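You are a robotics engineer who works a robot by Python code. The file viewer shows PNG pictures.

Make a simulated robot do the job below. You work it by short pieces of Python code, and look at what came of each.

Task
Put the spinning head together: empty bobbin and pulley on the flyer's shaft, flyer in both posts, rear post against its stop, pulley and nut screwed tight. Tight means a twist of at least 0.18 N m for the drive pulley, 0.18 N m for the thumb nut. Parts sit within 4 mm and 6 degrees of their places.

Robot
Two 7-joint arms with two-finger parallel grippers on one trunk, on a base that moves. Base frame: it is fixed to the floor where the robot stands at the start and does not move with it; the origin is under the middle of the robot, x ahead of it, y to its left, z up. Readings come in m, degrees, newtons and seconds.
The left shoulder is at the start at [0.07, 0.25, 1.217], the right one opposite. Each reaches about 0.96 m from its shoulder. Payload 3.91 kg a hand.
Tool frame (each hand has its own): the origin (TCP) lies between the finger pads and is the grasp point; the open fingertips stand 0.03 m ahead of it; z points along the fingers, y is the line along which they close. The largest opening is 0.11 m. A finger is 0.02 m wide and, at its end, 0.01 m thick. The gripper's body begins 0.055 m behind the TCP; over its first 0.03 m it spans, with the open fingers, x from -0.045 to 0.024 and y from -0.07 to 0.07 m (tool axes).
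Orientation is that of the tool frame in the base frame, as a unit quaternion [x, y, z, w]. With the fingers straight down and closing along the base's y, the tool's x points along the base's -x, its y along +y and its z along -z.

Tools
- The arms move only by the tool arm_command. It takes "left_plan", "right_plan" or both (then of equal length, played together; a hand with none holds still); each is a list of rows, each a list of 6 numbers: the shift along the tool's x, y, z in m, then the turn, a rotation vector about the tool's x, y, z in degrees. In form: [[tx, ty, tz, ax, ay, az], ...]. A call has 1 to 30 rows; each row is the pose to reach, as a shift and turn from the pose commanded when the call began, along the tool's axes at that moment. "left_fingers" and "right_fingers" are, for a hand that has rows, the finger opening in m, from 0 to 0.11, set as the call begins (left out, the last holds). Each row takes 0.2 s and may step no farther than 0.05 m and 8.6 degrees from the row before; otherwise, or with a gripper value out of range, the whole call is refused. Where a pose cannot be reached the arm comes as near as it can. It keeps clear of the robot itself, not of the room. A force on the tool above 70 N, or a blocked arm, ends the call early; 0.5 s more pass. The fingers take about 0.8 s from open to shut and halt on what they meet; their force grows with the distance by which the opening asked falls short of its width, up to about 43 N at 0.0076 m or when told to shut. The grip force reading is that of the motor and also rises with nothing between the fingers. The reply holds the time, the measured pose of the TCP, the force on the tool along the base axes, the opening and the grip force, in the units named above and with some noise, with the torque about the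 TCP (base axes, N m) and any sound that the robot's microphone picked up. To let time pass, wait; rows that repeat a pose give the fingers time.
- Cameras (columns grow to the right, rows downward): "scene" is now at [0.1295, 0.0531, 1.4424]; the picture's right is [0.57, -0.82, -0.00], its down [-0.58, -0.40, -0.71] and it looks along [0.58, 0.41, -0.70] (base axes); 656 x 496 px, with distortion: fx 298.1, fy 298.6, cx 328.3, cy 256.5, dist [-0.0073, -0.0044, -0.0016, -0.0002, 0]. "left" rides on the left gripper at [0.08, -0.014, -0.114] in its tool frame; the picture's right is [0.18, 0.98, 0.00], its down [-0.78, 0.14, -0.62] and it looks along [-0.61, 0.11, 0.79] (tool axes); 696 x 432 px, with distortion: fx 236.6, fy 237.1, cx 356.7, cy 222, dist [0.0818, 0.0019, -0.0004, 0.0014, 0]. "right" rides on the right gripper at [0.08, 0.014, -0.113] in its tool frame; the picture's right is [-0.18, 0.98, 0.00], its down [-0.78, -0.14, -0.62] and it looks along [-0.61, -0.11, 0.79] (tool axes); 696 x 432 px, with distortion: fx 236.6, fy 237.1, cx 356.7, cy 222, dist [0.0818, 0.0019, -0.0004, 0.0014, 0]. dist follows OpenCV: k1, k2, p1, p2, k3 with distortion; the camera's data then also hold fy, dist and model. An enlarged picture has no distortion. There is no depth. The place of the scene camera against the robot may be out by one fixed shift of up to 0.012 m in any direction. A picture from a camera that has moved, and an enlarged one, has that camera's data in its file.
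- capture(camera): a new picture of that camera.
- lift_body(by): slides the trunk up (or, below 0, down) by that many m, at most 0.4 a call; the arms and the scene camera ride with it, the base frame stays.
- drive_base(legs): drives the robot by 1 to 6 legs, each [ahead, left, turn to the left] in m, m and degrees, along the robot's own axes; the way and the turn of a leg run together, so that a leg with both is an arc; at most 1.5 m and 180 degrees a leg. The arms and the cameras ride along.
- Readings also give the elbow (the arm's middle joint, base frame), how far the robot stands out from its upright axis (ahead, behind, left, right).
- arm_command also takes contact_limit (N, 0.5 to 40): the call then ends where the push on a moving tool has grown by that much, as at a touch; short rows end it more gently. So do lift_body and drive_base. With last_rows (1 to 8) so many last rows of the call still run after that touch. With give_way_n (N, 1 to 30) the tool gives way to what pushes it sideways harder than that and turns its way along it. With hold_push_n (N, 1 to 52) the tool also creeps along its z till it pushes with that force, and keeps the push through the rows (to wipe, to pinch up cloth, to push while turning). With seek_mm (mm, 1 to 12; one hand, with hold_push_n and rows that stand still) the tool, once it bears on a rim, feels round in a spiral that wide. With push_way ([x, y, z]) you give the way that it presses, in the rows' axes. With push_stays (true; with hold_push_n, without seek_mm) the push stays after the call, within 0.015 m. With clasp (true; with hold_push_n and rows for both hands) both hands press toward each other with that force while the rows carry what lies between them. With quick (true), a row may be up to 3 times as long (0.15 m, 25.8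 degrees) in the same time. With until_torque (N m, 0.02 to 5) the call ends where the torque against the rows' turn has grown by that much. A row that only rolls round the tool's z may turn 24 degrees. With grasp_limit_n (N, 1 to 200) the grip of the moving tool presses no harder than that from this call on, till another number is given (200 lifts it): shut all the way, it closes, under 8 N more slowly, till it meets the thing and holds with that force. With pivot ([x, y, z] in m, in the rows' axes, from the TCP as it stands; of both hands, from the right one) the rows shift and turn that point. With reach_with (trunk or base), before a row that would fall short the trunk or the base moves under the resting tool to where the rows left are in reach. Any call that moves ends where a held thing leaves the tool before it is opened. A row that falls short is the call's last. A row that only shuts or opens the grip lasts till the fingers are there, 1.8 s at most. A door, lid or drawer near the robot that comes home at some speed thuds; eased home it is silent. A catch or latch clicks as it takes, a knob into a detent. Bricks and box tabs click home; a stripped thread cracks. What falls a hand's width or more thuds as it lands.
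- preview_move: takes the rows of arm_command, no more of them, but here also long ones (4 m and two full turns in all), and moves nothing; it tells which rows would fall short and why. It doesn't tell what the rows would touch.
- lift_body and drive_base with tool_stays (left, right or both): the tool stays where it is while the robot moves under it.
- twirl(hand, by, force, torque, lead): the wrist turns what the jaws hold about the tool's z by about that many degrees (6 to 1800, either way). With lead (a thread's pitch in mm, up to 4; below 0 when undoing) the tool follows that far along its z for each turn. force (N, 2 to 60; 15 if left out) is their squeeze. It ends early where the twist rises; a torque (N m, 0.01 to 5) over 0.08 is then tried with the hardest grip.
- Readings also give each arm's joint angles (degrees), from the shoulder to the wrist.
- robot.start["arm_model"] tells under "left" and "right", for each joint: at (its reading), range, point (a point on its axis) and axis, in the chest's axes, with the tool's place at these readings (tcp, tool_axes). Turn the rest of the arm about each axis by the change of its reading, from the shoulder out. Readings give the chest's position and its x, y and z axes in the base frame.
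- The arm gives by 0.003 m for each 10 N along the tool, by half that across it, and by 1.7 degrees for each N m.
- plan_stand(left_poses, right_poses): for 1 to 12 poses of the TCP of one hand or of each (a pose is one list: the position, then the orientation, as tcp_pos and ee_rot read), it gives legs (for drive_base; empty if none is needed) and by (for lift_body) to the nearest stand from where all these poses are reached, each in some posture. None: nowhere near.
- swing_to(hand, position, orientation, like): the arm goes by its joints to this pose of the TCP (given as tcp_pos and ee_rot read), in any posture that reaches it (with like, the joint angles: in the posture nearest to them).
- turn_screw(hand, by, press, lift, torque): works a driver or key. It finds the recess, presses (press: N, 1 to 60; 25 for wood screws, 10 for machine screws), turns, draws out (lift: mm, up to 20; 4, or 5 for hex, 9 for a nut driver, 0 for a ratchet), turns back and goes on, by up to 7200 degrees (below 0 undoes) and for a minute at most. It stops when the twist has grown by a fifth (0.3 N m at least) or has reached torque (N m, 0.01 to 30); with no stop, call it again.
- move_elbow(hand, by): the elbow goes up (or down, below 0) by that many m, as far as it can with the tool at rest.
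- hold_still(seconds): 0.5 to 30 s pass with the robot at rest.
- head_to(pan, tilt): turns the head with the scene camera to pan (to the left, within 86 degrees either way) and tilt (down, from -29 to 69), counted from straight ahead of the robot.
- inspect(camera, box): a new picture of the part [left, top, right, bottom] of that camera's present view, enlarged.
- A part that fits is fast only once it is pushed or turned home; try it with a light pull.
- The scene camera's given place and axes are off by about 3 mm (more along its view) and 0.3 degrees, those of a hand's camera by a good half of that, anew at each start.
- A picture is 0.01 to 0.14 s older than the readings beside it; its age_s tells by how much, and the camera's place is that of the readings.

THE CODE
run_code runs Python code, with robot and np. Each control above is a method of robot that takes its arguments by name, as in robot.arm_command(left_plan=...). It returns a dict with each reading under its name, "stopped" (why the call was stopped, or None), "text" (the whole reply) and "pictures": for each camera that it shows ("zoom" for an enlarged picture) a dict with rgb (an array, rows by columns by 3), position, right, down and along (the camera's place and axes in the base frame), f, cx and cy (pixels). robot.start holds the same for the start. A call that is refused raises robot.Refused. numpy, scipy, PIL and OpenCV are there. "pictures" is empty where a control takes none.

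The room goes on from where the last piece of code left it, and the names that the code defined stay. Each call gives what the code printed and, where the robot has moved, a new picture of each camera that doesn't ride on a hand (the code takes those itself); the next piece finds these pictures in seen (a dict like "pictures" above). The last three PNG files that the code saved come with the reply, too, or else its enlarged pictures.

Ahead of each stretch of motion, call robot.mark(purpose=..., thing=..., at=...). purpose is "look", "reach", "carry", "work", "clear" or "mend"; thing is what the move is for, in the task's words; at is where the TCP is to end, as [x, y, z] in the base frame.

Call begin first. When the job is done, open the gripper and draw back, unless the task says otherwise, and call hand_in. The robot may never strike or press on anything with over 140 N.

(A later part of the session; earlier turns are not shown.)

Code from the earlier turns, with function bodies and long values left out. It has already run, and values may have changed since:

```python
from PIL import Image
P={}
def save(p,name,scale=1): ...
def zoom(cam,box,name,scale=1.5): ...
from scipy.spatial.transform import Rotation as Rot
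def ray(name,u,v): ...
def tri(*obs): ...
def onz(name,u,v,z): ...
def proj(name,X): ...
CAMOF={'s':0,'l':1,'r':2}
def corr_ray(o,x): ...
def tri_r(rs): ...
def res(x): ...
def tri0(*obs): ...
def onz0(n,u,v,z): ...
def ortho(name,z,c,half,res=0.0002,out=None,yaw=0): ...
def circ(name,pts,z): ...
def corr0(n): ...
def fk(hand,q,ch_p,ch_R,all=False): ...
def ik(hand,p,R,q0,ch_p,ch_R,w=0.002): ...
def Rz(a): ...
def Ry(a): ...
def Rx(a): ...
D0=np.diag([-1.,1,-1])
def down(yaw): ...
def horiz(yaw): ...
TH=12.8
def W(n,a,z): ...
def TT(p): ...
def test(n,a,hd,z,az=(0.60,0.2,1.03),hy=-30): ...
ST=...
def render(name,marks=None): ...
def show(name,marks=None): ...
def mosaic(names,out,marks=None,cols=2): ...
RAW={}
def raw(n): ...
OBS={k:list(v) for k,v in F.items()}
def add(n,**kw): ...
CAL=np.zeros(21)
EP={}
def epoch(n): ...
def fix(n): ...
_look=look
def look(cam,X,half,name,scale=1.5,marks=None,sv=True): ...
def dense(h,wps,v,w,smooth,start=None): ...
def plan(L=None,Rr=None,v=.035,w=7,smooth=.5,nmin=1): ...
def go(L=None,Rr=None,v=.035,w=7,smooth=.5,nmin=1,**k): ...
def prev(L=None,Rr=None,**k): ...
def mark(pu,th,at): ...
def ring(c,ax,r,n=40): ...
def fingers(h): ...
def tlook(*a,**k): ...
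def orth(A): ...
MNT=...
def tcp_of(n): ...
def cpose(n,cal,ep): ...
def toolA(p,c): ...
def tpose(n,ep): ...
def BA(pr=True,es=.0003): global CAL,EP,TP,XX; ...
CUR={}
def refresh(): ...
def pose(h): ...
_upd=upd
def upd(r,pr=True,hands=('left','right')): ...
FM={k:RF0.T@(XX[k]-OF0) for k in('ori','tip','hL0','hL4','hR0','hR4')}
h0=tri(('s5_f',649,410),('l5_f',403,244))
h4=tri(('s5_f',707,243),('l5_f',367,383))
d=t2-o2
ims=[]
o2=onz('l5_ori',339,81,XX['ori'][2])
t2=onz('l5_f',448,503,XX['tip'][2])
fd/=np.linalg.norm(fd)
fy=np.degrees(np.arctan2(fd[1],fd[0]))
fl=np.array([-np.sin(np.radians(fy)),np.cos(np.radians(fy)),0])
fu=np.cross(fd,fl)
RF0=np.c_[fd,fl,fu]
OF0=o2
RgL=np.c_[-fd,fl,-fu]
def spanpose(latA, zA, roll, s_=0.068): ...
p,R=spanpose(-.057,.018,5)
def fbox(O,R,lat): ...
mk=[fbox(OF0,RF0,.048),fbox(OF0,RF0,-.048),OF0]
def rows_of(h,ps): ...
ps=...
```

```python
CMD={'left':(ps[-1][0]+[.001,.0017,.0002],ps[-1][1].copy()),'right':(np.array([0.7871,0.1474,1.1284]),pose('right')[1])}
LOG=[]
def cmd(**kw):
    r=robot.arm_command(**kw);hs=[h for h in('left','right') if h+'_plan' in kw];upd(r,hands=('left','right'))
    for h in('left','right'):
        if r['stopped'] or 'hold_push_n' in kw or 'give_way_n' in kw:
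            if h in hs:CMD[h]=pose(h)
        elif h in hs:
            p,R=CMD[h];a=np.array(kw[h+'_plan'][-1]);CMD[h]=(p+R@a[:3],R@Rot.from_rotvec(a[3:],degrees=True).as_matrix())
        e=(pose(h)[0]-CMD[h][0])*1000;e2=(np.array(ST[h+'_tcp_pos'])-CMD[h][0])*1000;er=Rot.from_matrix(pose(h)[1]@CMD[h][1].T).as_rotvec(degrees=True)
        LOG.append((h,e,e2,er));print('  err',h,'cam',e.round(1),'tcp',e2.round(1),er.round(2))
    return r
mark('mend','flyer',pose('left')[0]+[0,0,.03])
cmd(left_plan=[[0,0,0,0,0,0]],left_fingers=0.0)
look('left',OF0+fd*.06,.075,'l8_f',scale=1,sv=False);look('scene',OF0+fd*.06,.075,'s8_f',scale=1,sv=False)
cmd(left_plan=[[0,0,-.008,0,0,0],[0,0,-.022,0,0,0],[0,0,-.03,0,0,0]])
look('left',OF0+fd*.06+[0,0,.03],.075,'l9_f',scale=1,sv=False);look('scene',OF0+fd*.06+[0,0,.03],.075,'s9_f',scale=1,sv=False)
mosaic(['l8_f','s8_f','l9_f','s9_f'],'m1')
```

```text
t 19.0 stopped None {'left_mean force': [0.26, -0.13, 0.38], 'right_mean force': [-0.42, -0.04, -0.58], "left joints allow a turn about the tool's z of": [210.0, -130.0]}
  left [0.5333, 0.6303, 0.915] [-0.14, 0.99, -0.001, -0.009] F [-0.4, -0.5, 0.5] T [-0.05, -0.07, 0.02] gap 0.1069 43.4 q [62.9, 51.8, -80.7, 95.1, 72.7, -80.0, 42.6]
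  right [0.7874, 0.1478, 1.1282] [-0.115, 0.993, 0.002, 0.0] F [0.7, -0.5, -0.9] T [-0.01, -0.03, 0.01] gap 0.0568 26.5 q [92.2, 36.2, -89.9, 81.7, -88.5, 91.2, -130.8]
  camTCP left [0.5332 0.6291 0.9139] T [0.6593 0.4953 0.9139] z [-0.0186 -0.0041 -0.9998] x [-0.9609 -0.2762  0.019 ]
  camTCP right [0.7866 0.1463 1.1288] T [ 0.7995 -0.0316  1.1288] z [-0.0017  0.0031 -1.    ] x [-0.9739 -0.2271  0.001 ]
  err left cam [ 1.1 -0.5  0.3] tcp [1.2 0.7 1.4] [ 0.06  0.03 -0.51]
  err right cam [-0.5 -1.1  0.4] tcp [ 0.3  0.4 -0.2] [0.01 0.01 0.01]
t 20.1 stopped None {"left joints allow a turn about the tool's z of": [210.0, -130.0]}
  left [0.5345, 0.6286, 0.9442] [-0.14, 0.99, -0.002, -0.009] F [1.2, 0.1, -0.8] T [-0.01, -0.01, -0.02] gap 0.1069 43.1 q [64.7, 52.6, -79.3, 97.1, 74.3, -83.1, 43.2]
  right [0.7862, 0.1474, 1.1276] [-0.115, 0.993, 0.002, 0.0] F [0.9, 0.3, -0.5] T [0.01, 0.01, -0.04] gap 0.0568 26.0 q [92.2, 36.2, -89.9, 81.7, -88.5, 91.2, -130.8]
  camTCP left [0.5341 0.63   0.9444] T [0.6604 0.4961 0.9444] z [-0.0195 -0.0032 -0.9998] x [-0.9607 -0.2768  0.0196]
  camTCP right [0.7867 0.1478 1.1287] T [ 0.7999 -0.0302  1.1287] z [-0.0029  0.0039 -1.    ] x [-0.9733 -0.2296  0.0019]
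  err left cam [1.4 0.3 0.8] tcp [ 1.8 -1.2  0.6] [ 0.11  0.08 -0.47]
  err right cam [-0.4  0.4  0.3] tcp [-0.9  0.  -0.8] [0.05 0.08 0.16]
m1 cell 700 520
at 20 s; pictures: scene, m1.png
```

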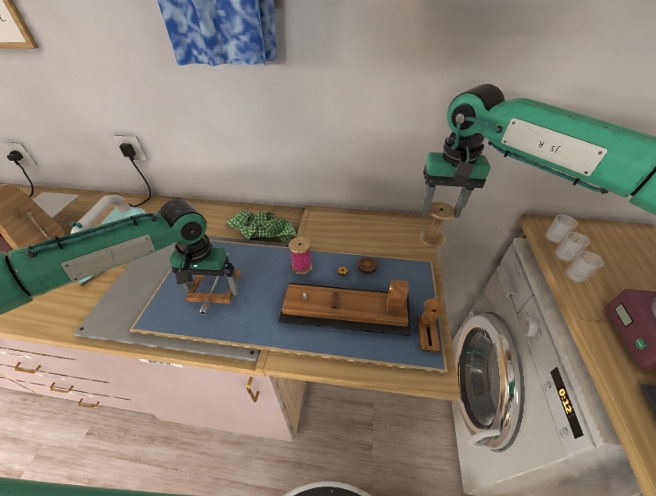

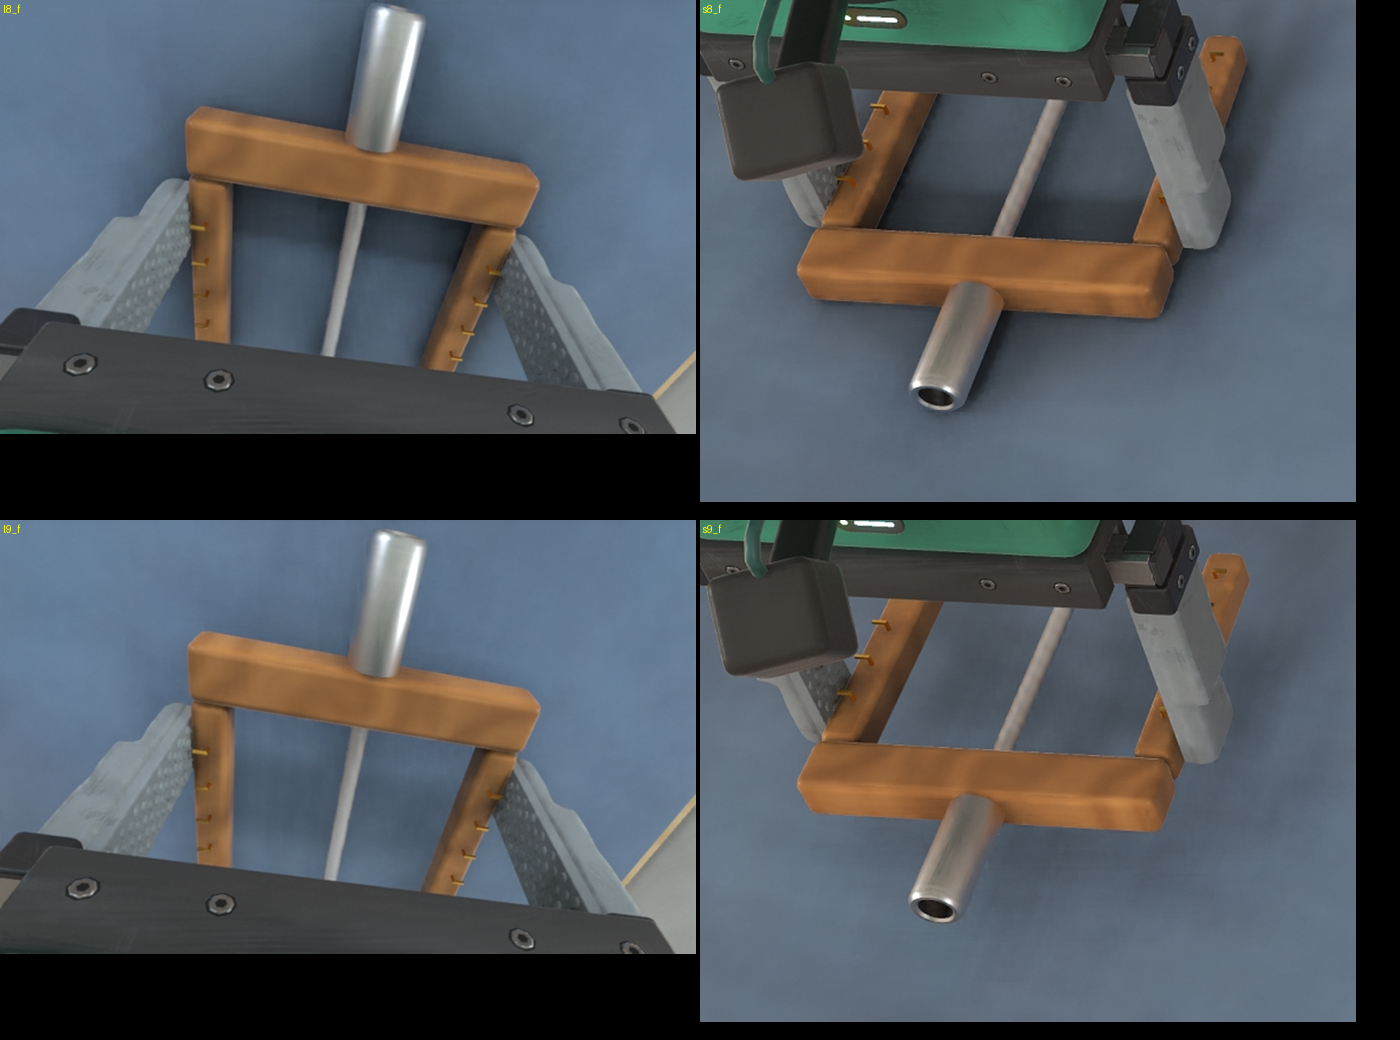

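```python
EST={'left':(CMD['left'][0]+[.0012,-.0001,.0006],pose('left')[1]),'right':(np.array([0.7868,0.1472,1.1284]),pose('right')[1])}
def meas(h):
    p1,R1=CUR[h];p2=np.array(ST[h+'_tcp_pos']);R2=Rot.from_quat(ST[h+'_ee_rot']).as_matrix()
    return (p1+p2)/2,orth(R1+R2)
def pose(h):return EST[h][0].copy(),EST[h][1].copy()
def fkp(h,st):return fk(h,st[h+'_joint angles'],np.array(st['chest position']),np.array(st['chest axes']).T)
def after(r,kw,old,pr=True):
    _upd(r,pr);refresh()
    for h in('left','right'):
        p,R=EST[h];pm,Rm=meas(h);dfk=fkp(h,ST)[0]-fkp(h,old)[0];p0=p
        if kw.get('hand')==h or (h+'_plan' in kw and (r['stopped'] or 'hold_push_n' in kw or 'give_way_n' in kw)):
            p=p+dfk;R=Rm;g=.6
        elif h+'_plan' in kw:
            a=np.array(kw[h+'_plan'][-1]);p=p+R@a[:3];R=R@Rot.from_rotvec(a[3:],degrees=True).as_matrix();g=.65 if np.linalg.norm(a[:3])>.1 else .35
        else:g=.2
        EST[h]=(p+g*(pm-p),orth(R*(1-max(g,.5))+Rm*max(g,.5)))
        if pr:print('  est',h,EST[h][0],'T',TT(EST[h][0]),'z',EST[h][1][:,2],'x',EST[h][1][:,0],'innov',((pm-p)*1000).round(1),'fk',((p0+dfk-p)*1000).round(1))
    return r
def cmd(**kw):
    old=ST;return after(robot.arm_command(**kw),kw,old)
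def go(L=None,Rr=None,v=.035,w=7,smooth=.5,nmin=1,**k):return cmd(**plan(L,Rr,v,w,smooth,nmin),**k)
def tcam(n):
    # the picture with its camera placed in the tool frame
    p=dict(raw(n));i=CAMOF[n[0]];c,A=MNT[n[0]];p['position']=c+A@CAL[6*i:6*i+3];p['right'],p['down'],p['along']=(A@Rot.from_rotvec(CAL[6*i+3:6*i+6]).as_matrix()).T;return p
def wcam(n,ps):
    p=tcam(n);t,R=ps;p['position']=t+R@p['position']
    for k in('right','down','along'):p[k]=R@p[k]
    return p
def look(cam,X,half,name,scale=1.5,marks=None,sv=True):
    RAW.pop(name,None);_look(cam,X,half,name,scale,sv=False);fix(name)
    if cam!='scene':P[name]=wcam(name,pose(cam))
    if sv:show(name,marks)
q=tcam('l9_f');a=onz(q,193,231,.0139);b=onz(q,503,278,.0139);print(a,b,np.linalg.norm(a-b),np.linalg.norm(FM['hL0']-FM['hR0']))
x0=(a[0]+b[0])/2+.068
FT={k:np.array([x0-v[0],v[1],.0232-v[2]]) for k,v in FM.items()};print(FT)
pL,RL=pose('left');pR,RR=pose('right')
AZ=W(.60,.225,1.03);RA=horiz(TH-25);tipA=AZ+RA@FT['tip'];print(TT(tipA))
Lw=[(pL+[0,0,.03],RL),(W(.625,.38,1.04),Rz(8)@Ry(-45)@D0),(AZ,RA)]
Rw=[(pR+[-.02,0,.08],RR),(tipA+W(.035,-.075,.1085+.03),down(TH+20))]
prev(L=Lw,Rr=Rw,v=.03,w=5.5)
mark('carry','flyer and empty bobbin',Rw[-1][0])
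go(L=Lw,Rr=Rw,v=.03,w=5.5)
pL,RL=pose('left');pR,RR=pose('right')
fm=[pL+RL@FT[k] for k in FT];tipA=pL+RL@FT['tip'];bb=pR+RR@[0,0,.1085]
mk=fm+[ring(bb,RR[:,2],.029),ring(pR+RR@[0,0,.0185],RR[:,2],.029)]
tlook('scene',tipA-[0,0,.07],.09,'s10_f',marks=mk)
tlook('right',tipA-[0,0,.06],.08,'r10_f',marks=mk)
tlook('left',pL+RL@[0.01,0,.022],.07,'l10_f',scale=1,sv=False);tlook('scene',bb+[0,0,.045],.06,'s10_b',scale=1,sv=False);tlook('right',bb+[0,0,.06],.06,'r10_b',scale=1,sv=False);tlook('scene',tipA-[0,0,.025],.022,'s10_t',scale=1,sv=False)
mosaic(['l10_f','s10_b','r10_b','s10_t'],'m1',marks=mk)
```

```text
[ 0.0023 -0.0518  0.0139] [0.0024 0.0518 0.0139] 0.10366780180398716 0.10392583718858567
{'ori': array([0.0703, 0.    , 0.0232]), 'tip': array([-0.1284,  0.    ,  0.0232]), 'hL0': array([0.0022, 0.0523, 0.0133]), 'hL4': array([-0.0541,  0.0522,  0.0133]), 'hR0': array([ 0.0023, -0.0517,  0.014 ]), 'hR4': array([-0.0535, -0.0521,  0.0138])}
[0.621  0.2152 1.1584]
rows [20, 20] every row is in reach
t 25.0 stopped None {"left joints allow a turn about the tool's z of": [300.0, -210.0], "right joints allow a turn about the tool's z of": [330.0, -50.0]}
  left [0.5352, 0.3508, 1.0285] [0.073, 0.703, -0.073, 0.704] F [-0.6, 0.7, -1.0] T [0.0, 0.05, -0.02] gap 0.1069 43.0 q [37.9, 42.0, -82.8, 124.9, -49.2, -52.3, 92.3]
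  right [0.6081, 0.281, 1.2975] [-0.279, 0.96, -0.001, 0.002] F [0.3, -0.2, -0.6] T [0.0, -0.02, 0.01] gap 0.0568 26.0 q [108.0, 22.2, -85.0, 94.0, -72.8, 100.3, -121.6]
  est left [0.5351 0.3514 1.0292] T [0.5996 0.2241 1.0292] z [ 0.9782 -0.2078  0.0011] x [ 0.0011  0.0001 -1.    ] innov [-0.3 -1.4 -1.3] fk [0.  0.3 0.1]
  est right [0.6089 0.2814 1.2974] T [0.6561 0.1395 1.2974] z [ 0.0028 -0.0014 -1.    ] x [-0.8426 -0.5385 -0.0016] innov [ 0.4 -1.   0.7] fk [-0.7  0.1  1.3]
m1 cell 700 520
at 25 s; pictures: scene, s10_f.png, r10_f.png, m1.png
```

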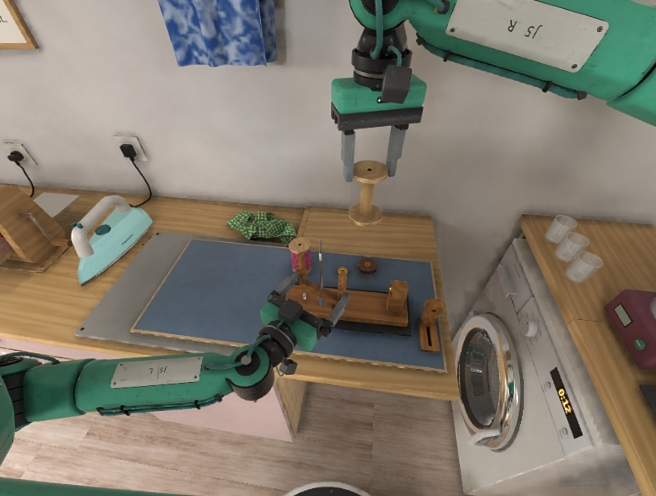

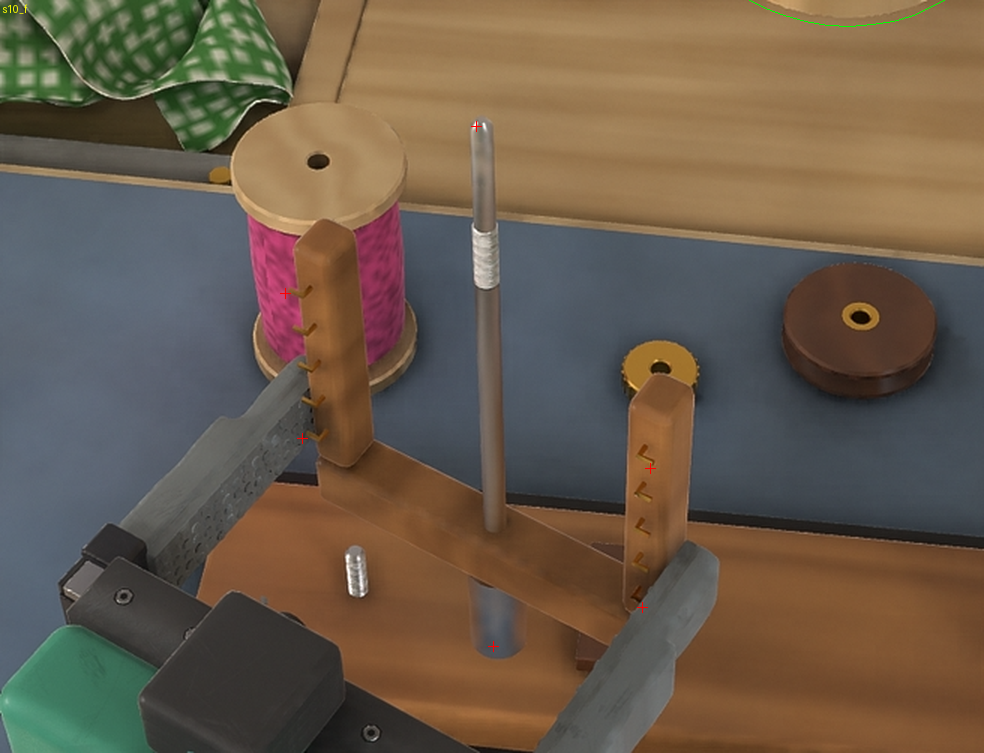

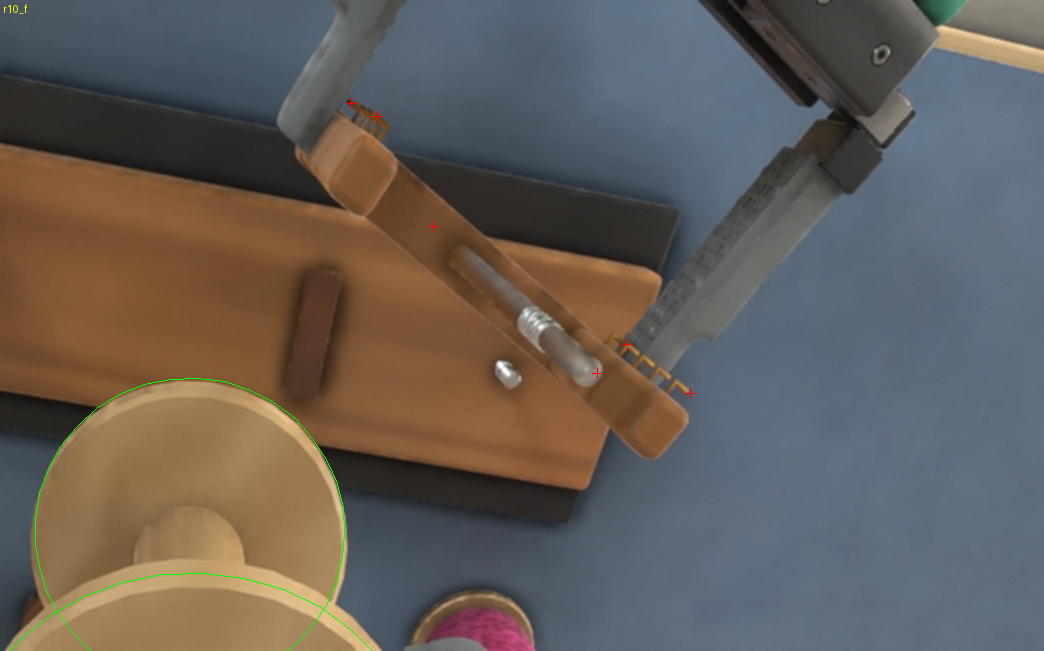

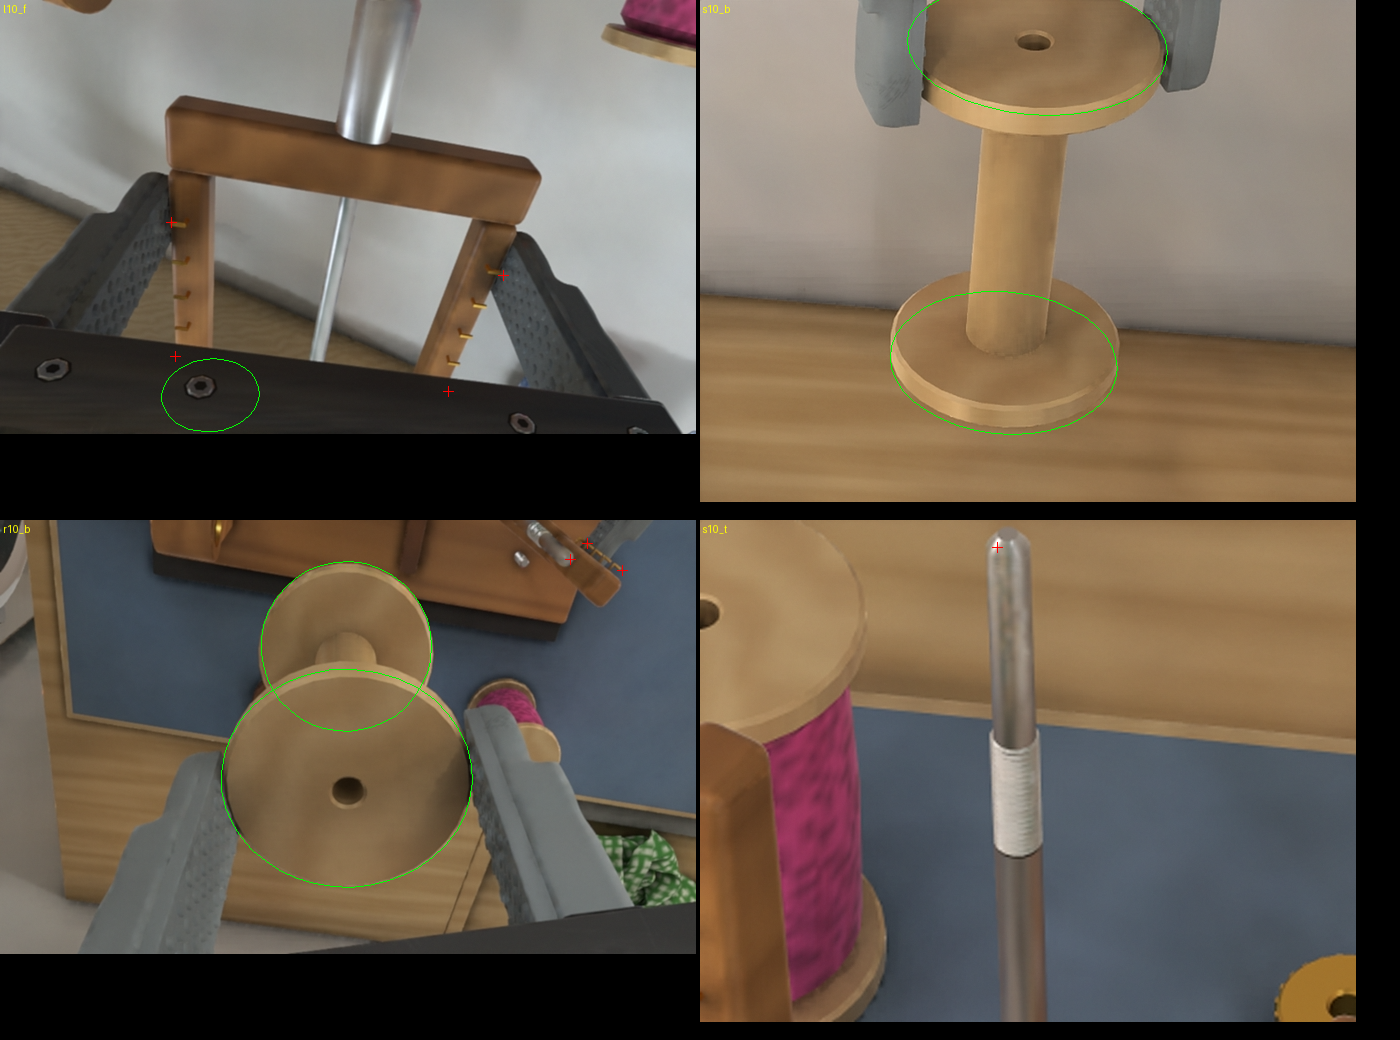

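```python
look('right',tipA-[0,0,.015],.015,'r10_t',scale=1,sv=False);look('scene',tipA,.012,'s10_t2',scale=1,sv=False)
look('right',XX['stud'],.02,'r10_stud',scale=1,sv=False);look('right',XX['fpi'],.03,'r10_fpi',scale=1,sv=False)
mosaic(['r10_t','s10_t2','r10_stud','r10_fpi'],'m1')
for k in('fb','nut','pul','fpi'):print(k,proj(robot.capture(camera='left')['pictures']['left'],XX[k]))
tlook('left',XX['fpi'],.035,'l10_fpi')
look('scene',tipA-[0,0,.042],.005,'s10_thr',scale=2)
```

```text
m1 cell 700 520
fb [521.1122  94.9494]
nut [434.8994 -55.8949]
pul [371.0428 -48.5378]
fpi [224.0012  43.7477]
at 25 s; pictures: m1.png, l10_fpi.png, s10_thr.png
```

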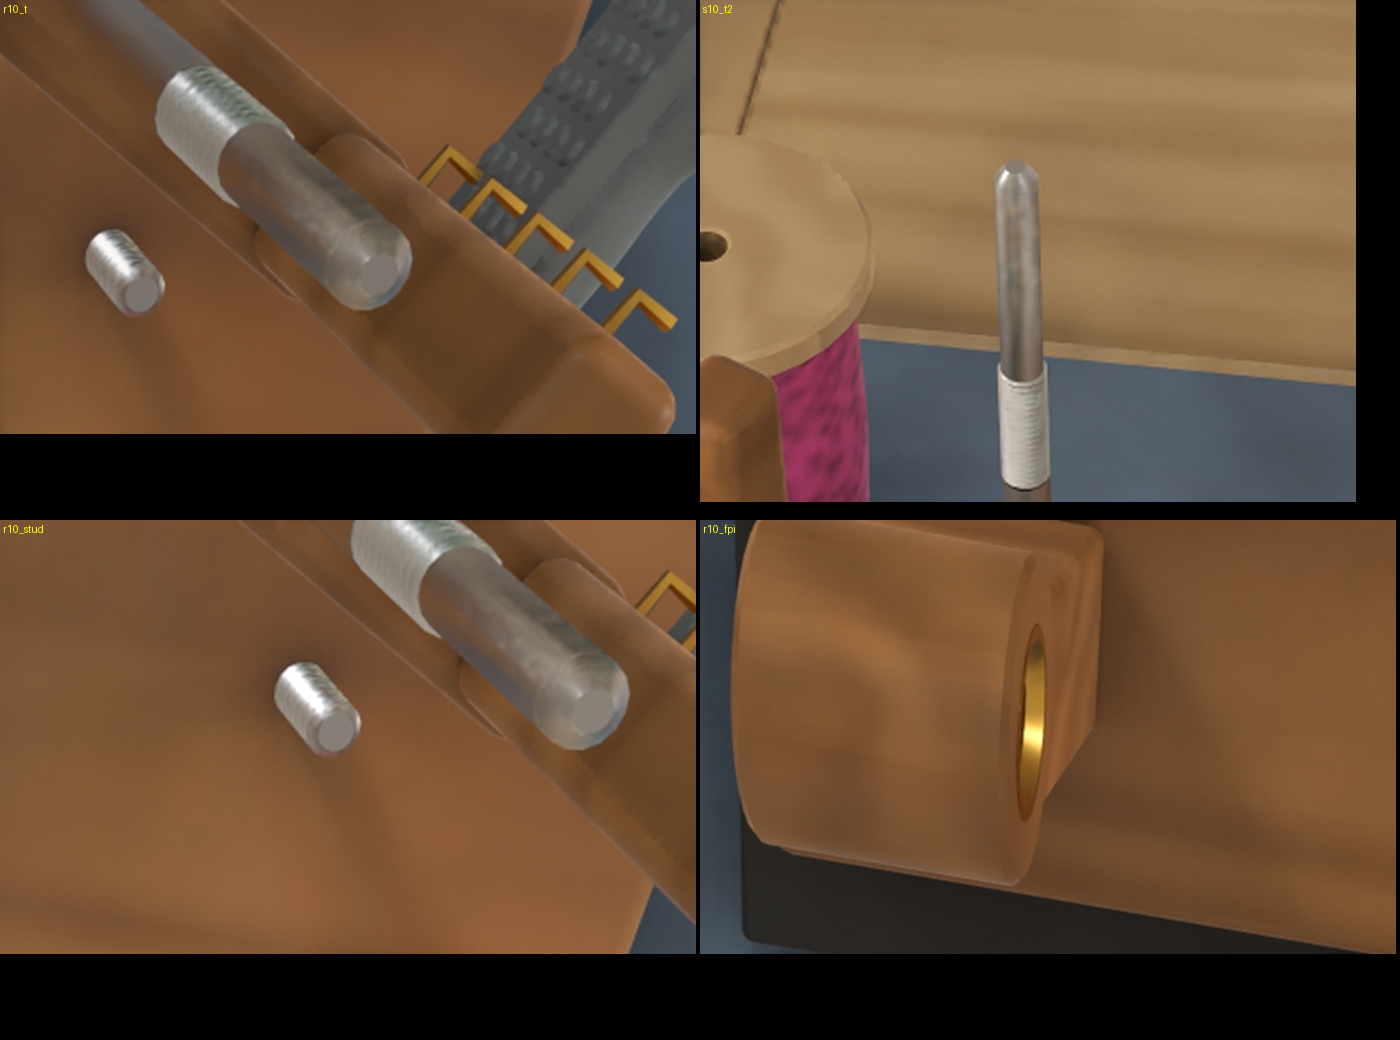

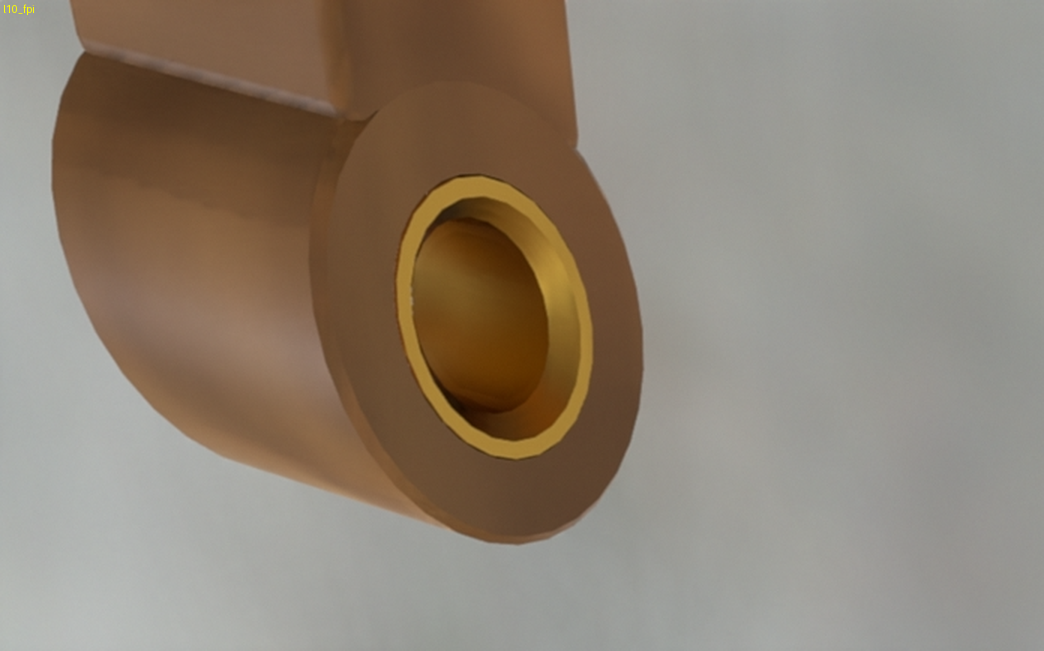

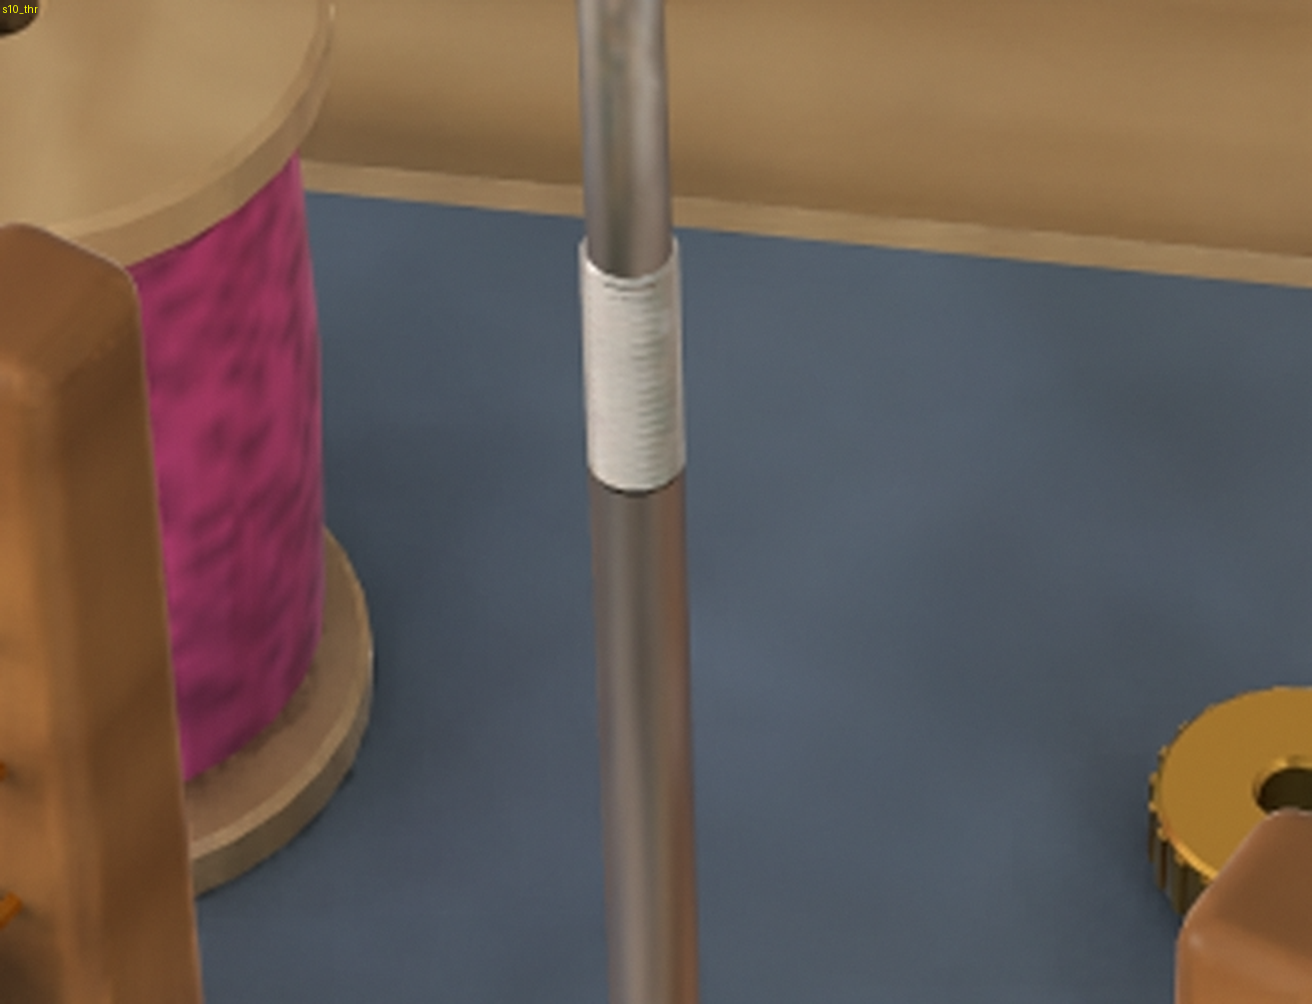

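```python
add('s10_f',fb=(318,160),nut=(660,369),pul=(860,316),stud=(355.5,550),h_base10=(495.5,524),h_L4=(292,293))
add('s10_t2',h_tip10=(315.5,166),h_thr10=(322,366));add('r10_t',h_tip10=(379,273),h_thr10=(254,162),h_L4=(673,325));add('r10_f',h_base10=(463,259))
add('r10_stud',stud=(337,210));add('r10_fpi',fpi=(331,203));add('l10_fpi',fpi=(494,317))
add('s10_b',h_b10=(334,40));add('r10_b',h_b10=(348,272))
BA(False,.0008)
for k in('stud','nut','pul','fpi','h_tip10','h_thr10','h_base10','h_L4','h_b10'):print(k,XX[k],TT(XX[k]),tri(*OBS[k])[1].round(1))
for e in('s10','l10','r10'):print(e,(EP[e]*1000).round(1))
tR=tpose('r10_t',EP);tL=tpose('l10_f',EP)
print('R',tR[0],pose('right')[0],tR[1][:,2],'L',tL[0],pose('left')[0],tL[1][:,0])
print('bobbin top in tool',tR[1].T@(XX['h_b10']-tR[0]),'tip in left tool',tL[1].T@(XX['h_tip10']-tL[0]))
zb=XX['h_b10'][2]-.09
print('bottom scene',circ('s10_b',[(193,335),(419,341),(306,411),(240,290),(385,293)],zb+.005))
print('bottom right',circ('r10_f',[(31,535),(190,380),(348,535),(80,425),(300,425)],zb+.003))
```

```text
A cost 69.1 [ 2.4  3.  -0.5 -0.9 -1.6  3.  -0.2 -0.8  0.7  1.8  3.3  2.2 -0.2  0.9
  2.2  1.6  2.2 -2.  -0.3 -1.4 -6.5] [ 0.0098  0.0009  0.0297  0.0234  0.0253  0.0461 -0.0642]
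stud [0.5928 0.4051 0.9319] [0.6678 0.2637 0.9319] [0.4 0.  0.7 0.2 0.5 0.4 0.8]
nut [0.727  0.3503 0.8926] [0.7866 0.1806 0.8926] [0.2 0.2 0.1 0.1 0.2 0.2 0.1 0.2]
pul [0.771 0.291 0.896] [0.8163 0.1129 0.896 ] [0.  0.  0.2 0.1 0.2 0.2 0.1 0.1 0.2]
fpi [0.6388 0.2105 0.9792] [0.6695 0.0638 0.9792] [0.  0.3 0.2 0. ]
h_tip10 [0.5593 0.3455 1.1582] [0.6219 0.213  1.1582] [0.2 0.2]
h_thr10 [0.5595 0.3454 1.1251] [0.6221 0.2129 1.1251] [0.3 0.3]
h_base10 [0.5605 0.3464 1.0116] [0.6233 0.2136 1.0116] [0.6 0.6]
h_L4 [0.5602 0.3984 1.0824] [0.6345 0.2644 1.0824] [0.2 0.2]
h_b10 [0.6094 0.2819 1.2794] [0.6568 0.1399 1.2794] [0. 0.]
s10 [-0.1  0.  -0.   0.   0.2 -0.5]
l10 [ 0.2  0.3  0.3 -0.1 -0.1  0.1]
r10 [-0.1  0.8 -0.9 -0.1  0.1  0.3]
R [0.6098 0.2819 1.2969] [0.6089 0.2814 1.2974] [ 0.004  -0.0037 -1.    ] L [0.5349 0.3513 1.0293] [0.5351 0.3514 1.0292] [ 0.0021  0.0003 -1.    ]
bobbin top in tool [0.0003 0.0003 0.0176] tip in left tool [-0.1289 -0.0006  0.0253]
bottom scene (array([0.6102, 0.2801]), np.float64(0.05675072500186841), array([ 1.2234, -0.3735, -0.3504, -1.5639,  0.9737]))
bottom right (array([0.6099, 0.2813]), np.float64(0.058360093996679324), array([ 0.0473,  0.0838, -0.0156, -0.1061, -0.0097]))
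at 25 s; pictures: none, as the robot has not moved
```

```python
EST['right']=tR;EST['left']=tL
TIP=XX['h_tip10'].copy();BASE=(XX['h_base10']*.7+.3*np.r_[TIP[:2],XX['h_base10'][2]])
def shaft(z):return TIP+(BASE-TIP)*(z-TIP[2])/(BASE[2]-TIP[2])
pR,RR=pose('right');bt=RR.T@(np.array([.6099,.2813,1.1894])-pR);RB=down(TH+20)
def bobat(z):return shaft(z)-RB@bt
mark('carry','empty bobbin',bobat(1.0135))
go(Rr=[(bobat(TIP[2]+.02),RB),(bobat(TIP[2]+.007),RB)],v=.03)
r=go(Rr=[(bobat(TIP[2]-.04),RB)],v=.012,contact_limit=4)
look('scene',TIP-[0,0,.03],.09,'s11_f')
```

```text
t 26.3 stopped None {"right joints allow a turn about the tool's z of": [330.0, -60.0]}
  left [0.5354, 0.3512, 1.0283] [0.073, 0.702, -0.072, 0.704] F [-1.2, -0.4, -0.9] T [0.02, 0.04, 0.02] gap 0.1069 42.8 q [37.9, 42.0, -82.8, 124.9, -49.2, -52.3, 92.3]
  right [0.5582, 0.346, 1.2739] [-0.283, 0.959, 0.002, 0.0] F [-0.1, -0.1, -0.1] T [0.02, 0.01, 0.01] gap 0.0568 25.8 q [106.4, 13.5, -85.2, 93.7, -73.7, 97.1, -114.0]
  est left [0.535  0.3513 1.0291] T [0.5995 0.2241 1.0291] z [ 0.9786 -0.2059  0.0022] x [ 0.0023  0.0004 -1.    ] innov [ 0.3  0.  -0.7] fk [-0.   0.3 -0. ]
  est right [0.5593 0.3458 1.2732] T [0.622  0.2133 1.2732] z [-0.0001  0.0019 -1.    ] x [-0.8402 -0.5423 -0.001 ] innov [-0.7  0.5  1.5] fk [-0.1  0.6 -0.6]
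t 28.6 stopped None {"right joints allow a turn about the tool's z of": [320.0, -60.0]}
  left [0.5355, 0.3512, 1.0282] [0.073, 0.703, -0.073, 0.703] F [-0.5, -0.4, -1.3] T [0.0, 0.06, -0.02] gap 0.1069 42.7 q [37.9, 42.0, -82.8, 124.9, -49.2, -52.3, 92.3]
  right [0.5571, 0.3444, 1.2246] [-0.283, 0.959, 0.002, 0.0] F [0.8, -0.7, 0.2] T [-0.02, -0.01, -0.01] gap 0.0568 25.7 q [103.2, 14.1, -88.2, 96.4, -76.9, 93.2, -113.1]
  est left [0.535  0.3513 1.029 ] T [0.5996 0.2241 1.029 ] z [ 0.9786 -0.2059  0.0016] x [ 0.0017  0.0003 -1.    ] innov [ 0.3 -0.  -0.7] fk [ 0.  -0.1 -0.1]
  est right [0.5591 0.3455 1.2253] T [0.6218 0.2131 1.2253] z [-0.0005  0.0018 -1.    ] x [-0.8403 -0.5421 -0.0006] innov [-2.  -0.8 -1.3] fk [-1.  -0.3 -0.9]
at 29 s; pictures: scene, s11_f.png
```

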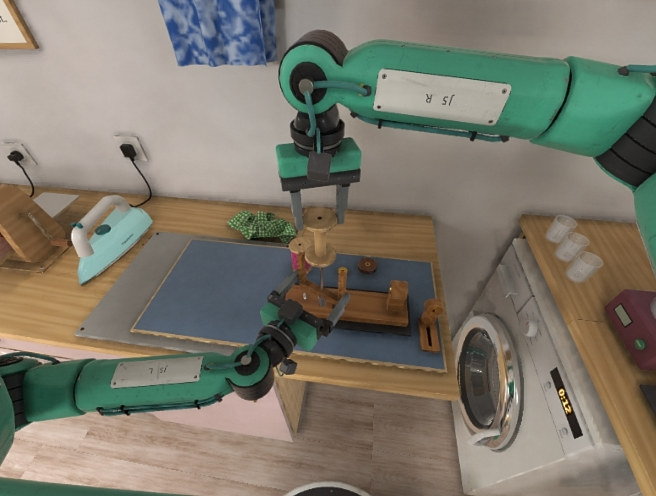

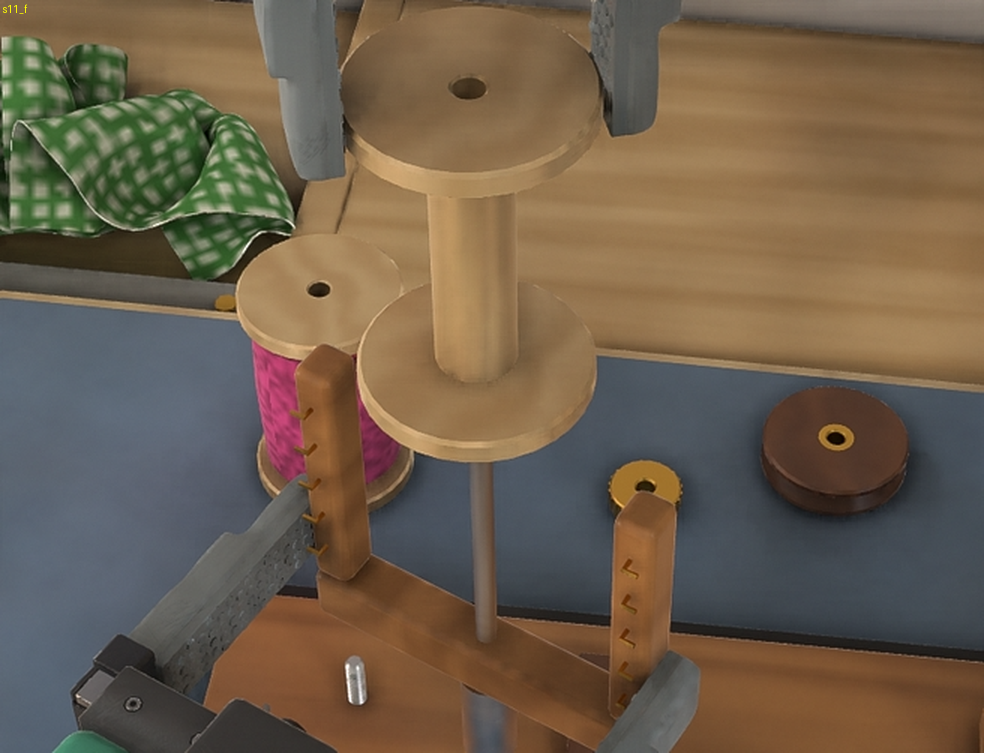

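```python
mark('carry','empty bobbin',bobat(1.0125))
go(Rr=[(bobat(1.024),RB)],v=.014)
go(Rr=[(bobat(1.0125),RB)],v=.004,contact_limit=2.5)
look('scene',TIP-[0,0,.08],.08,'s12_f');look('left',shaft(1.02),.05,'l12_f');look('right',TIP-[0,0,.02],.035,'r12_f')
```

```text
t 30.4 stopped None {"right joints allow a turn about the tool's z of": [320.0, -60.0]}
  left [0.5354, 0.3512, 1.0283] [0.072, 0.703, -0.072, 0.704] F [-0.7, -0.1, -1.2] T [0.02, -0.01, 0.01] gap 0.1069 43.3 q [37.9, 42.0, -82.8, 124.9, -49.2, -52.3, 92.2]
  right [0.5601, 0.3466, 1.1297] [-0.283, 0.959, 0.001, 0.0] F [0.5, -0.8, -0.7] T [-0.01, -0.03, 0.0] gap 0.0568 25.8 q [96.5, 14.3, -94.1, 98.7, -84.5, 86.4, -111.9]
  est left [0.5351 0.3513 1.0289] T [0.5996 0.2241 1.0289] z [ 0.9787 -0.2051  0.0016] x [ 0.0017  0.0002 -1.    ] innov [ 0.1  0.  -0.5] fk [-0.   0.1 -0.3]
  est right [0.56   0.3462 1.131 ] T [0.6228 0.2136 1.131 ] z [-0.0002  0.0011 -1.    ] x [-0.8403 -0.5421 -0.0004] innov [-1.   0.  -1.5] fk [ 0.6 -0.2 -0.9]
t 31.7 stopped None {"right joints allow a turn about the tool's z of": [320.0, -60.0]}
  left [0.5358, 0.3517, 1.0288] [0.074, 0.703, -0.073, 0.703] F [0.8, -0.1, -3.6] T [-0.01, 0.11, 0.06] gap 0.1069 42.9 q [37.9, 42.0, -82.9, 124.9, -49.1, -52.3, 92.2]
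  right [0.5599, 0.3463, 1.1185] [-0.283, 0.959, 0.001, -0.001] F [-1.1, 0.4, 1.0] T [0.01, 0.07, 0.0] gap 0.0568 26.5 q [95.7, 14.2, -94.7, 98.4, -85.2, 85.8, -112.1]
  est left [0.5351 0.3513 1.0288] T [0.5997 0.224  1.0288] z [ 0.9786 -0.2056  0.0008] x [ 0.001   0.0009 -1.    ] innov [ 0.4 -0.  -0.4] fk [-0.6 -0.3 -0.9]
  est right [0.5603 0.3465 1.12  ] T [0.6232 0.2138 1.12  ] z [-0.0012  0.0007 -1.    ] x [-0.8402 -0.5423  0.0006] innov [-0.3  0.7 -0. ] fk [0.8 0.5 0.8]
at 32 s; pictures: scene, s12_f.png, l12_f.png, r12_f.png
```

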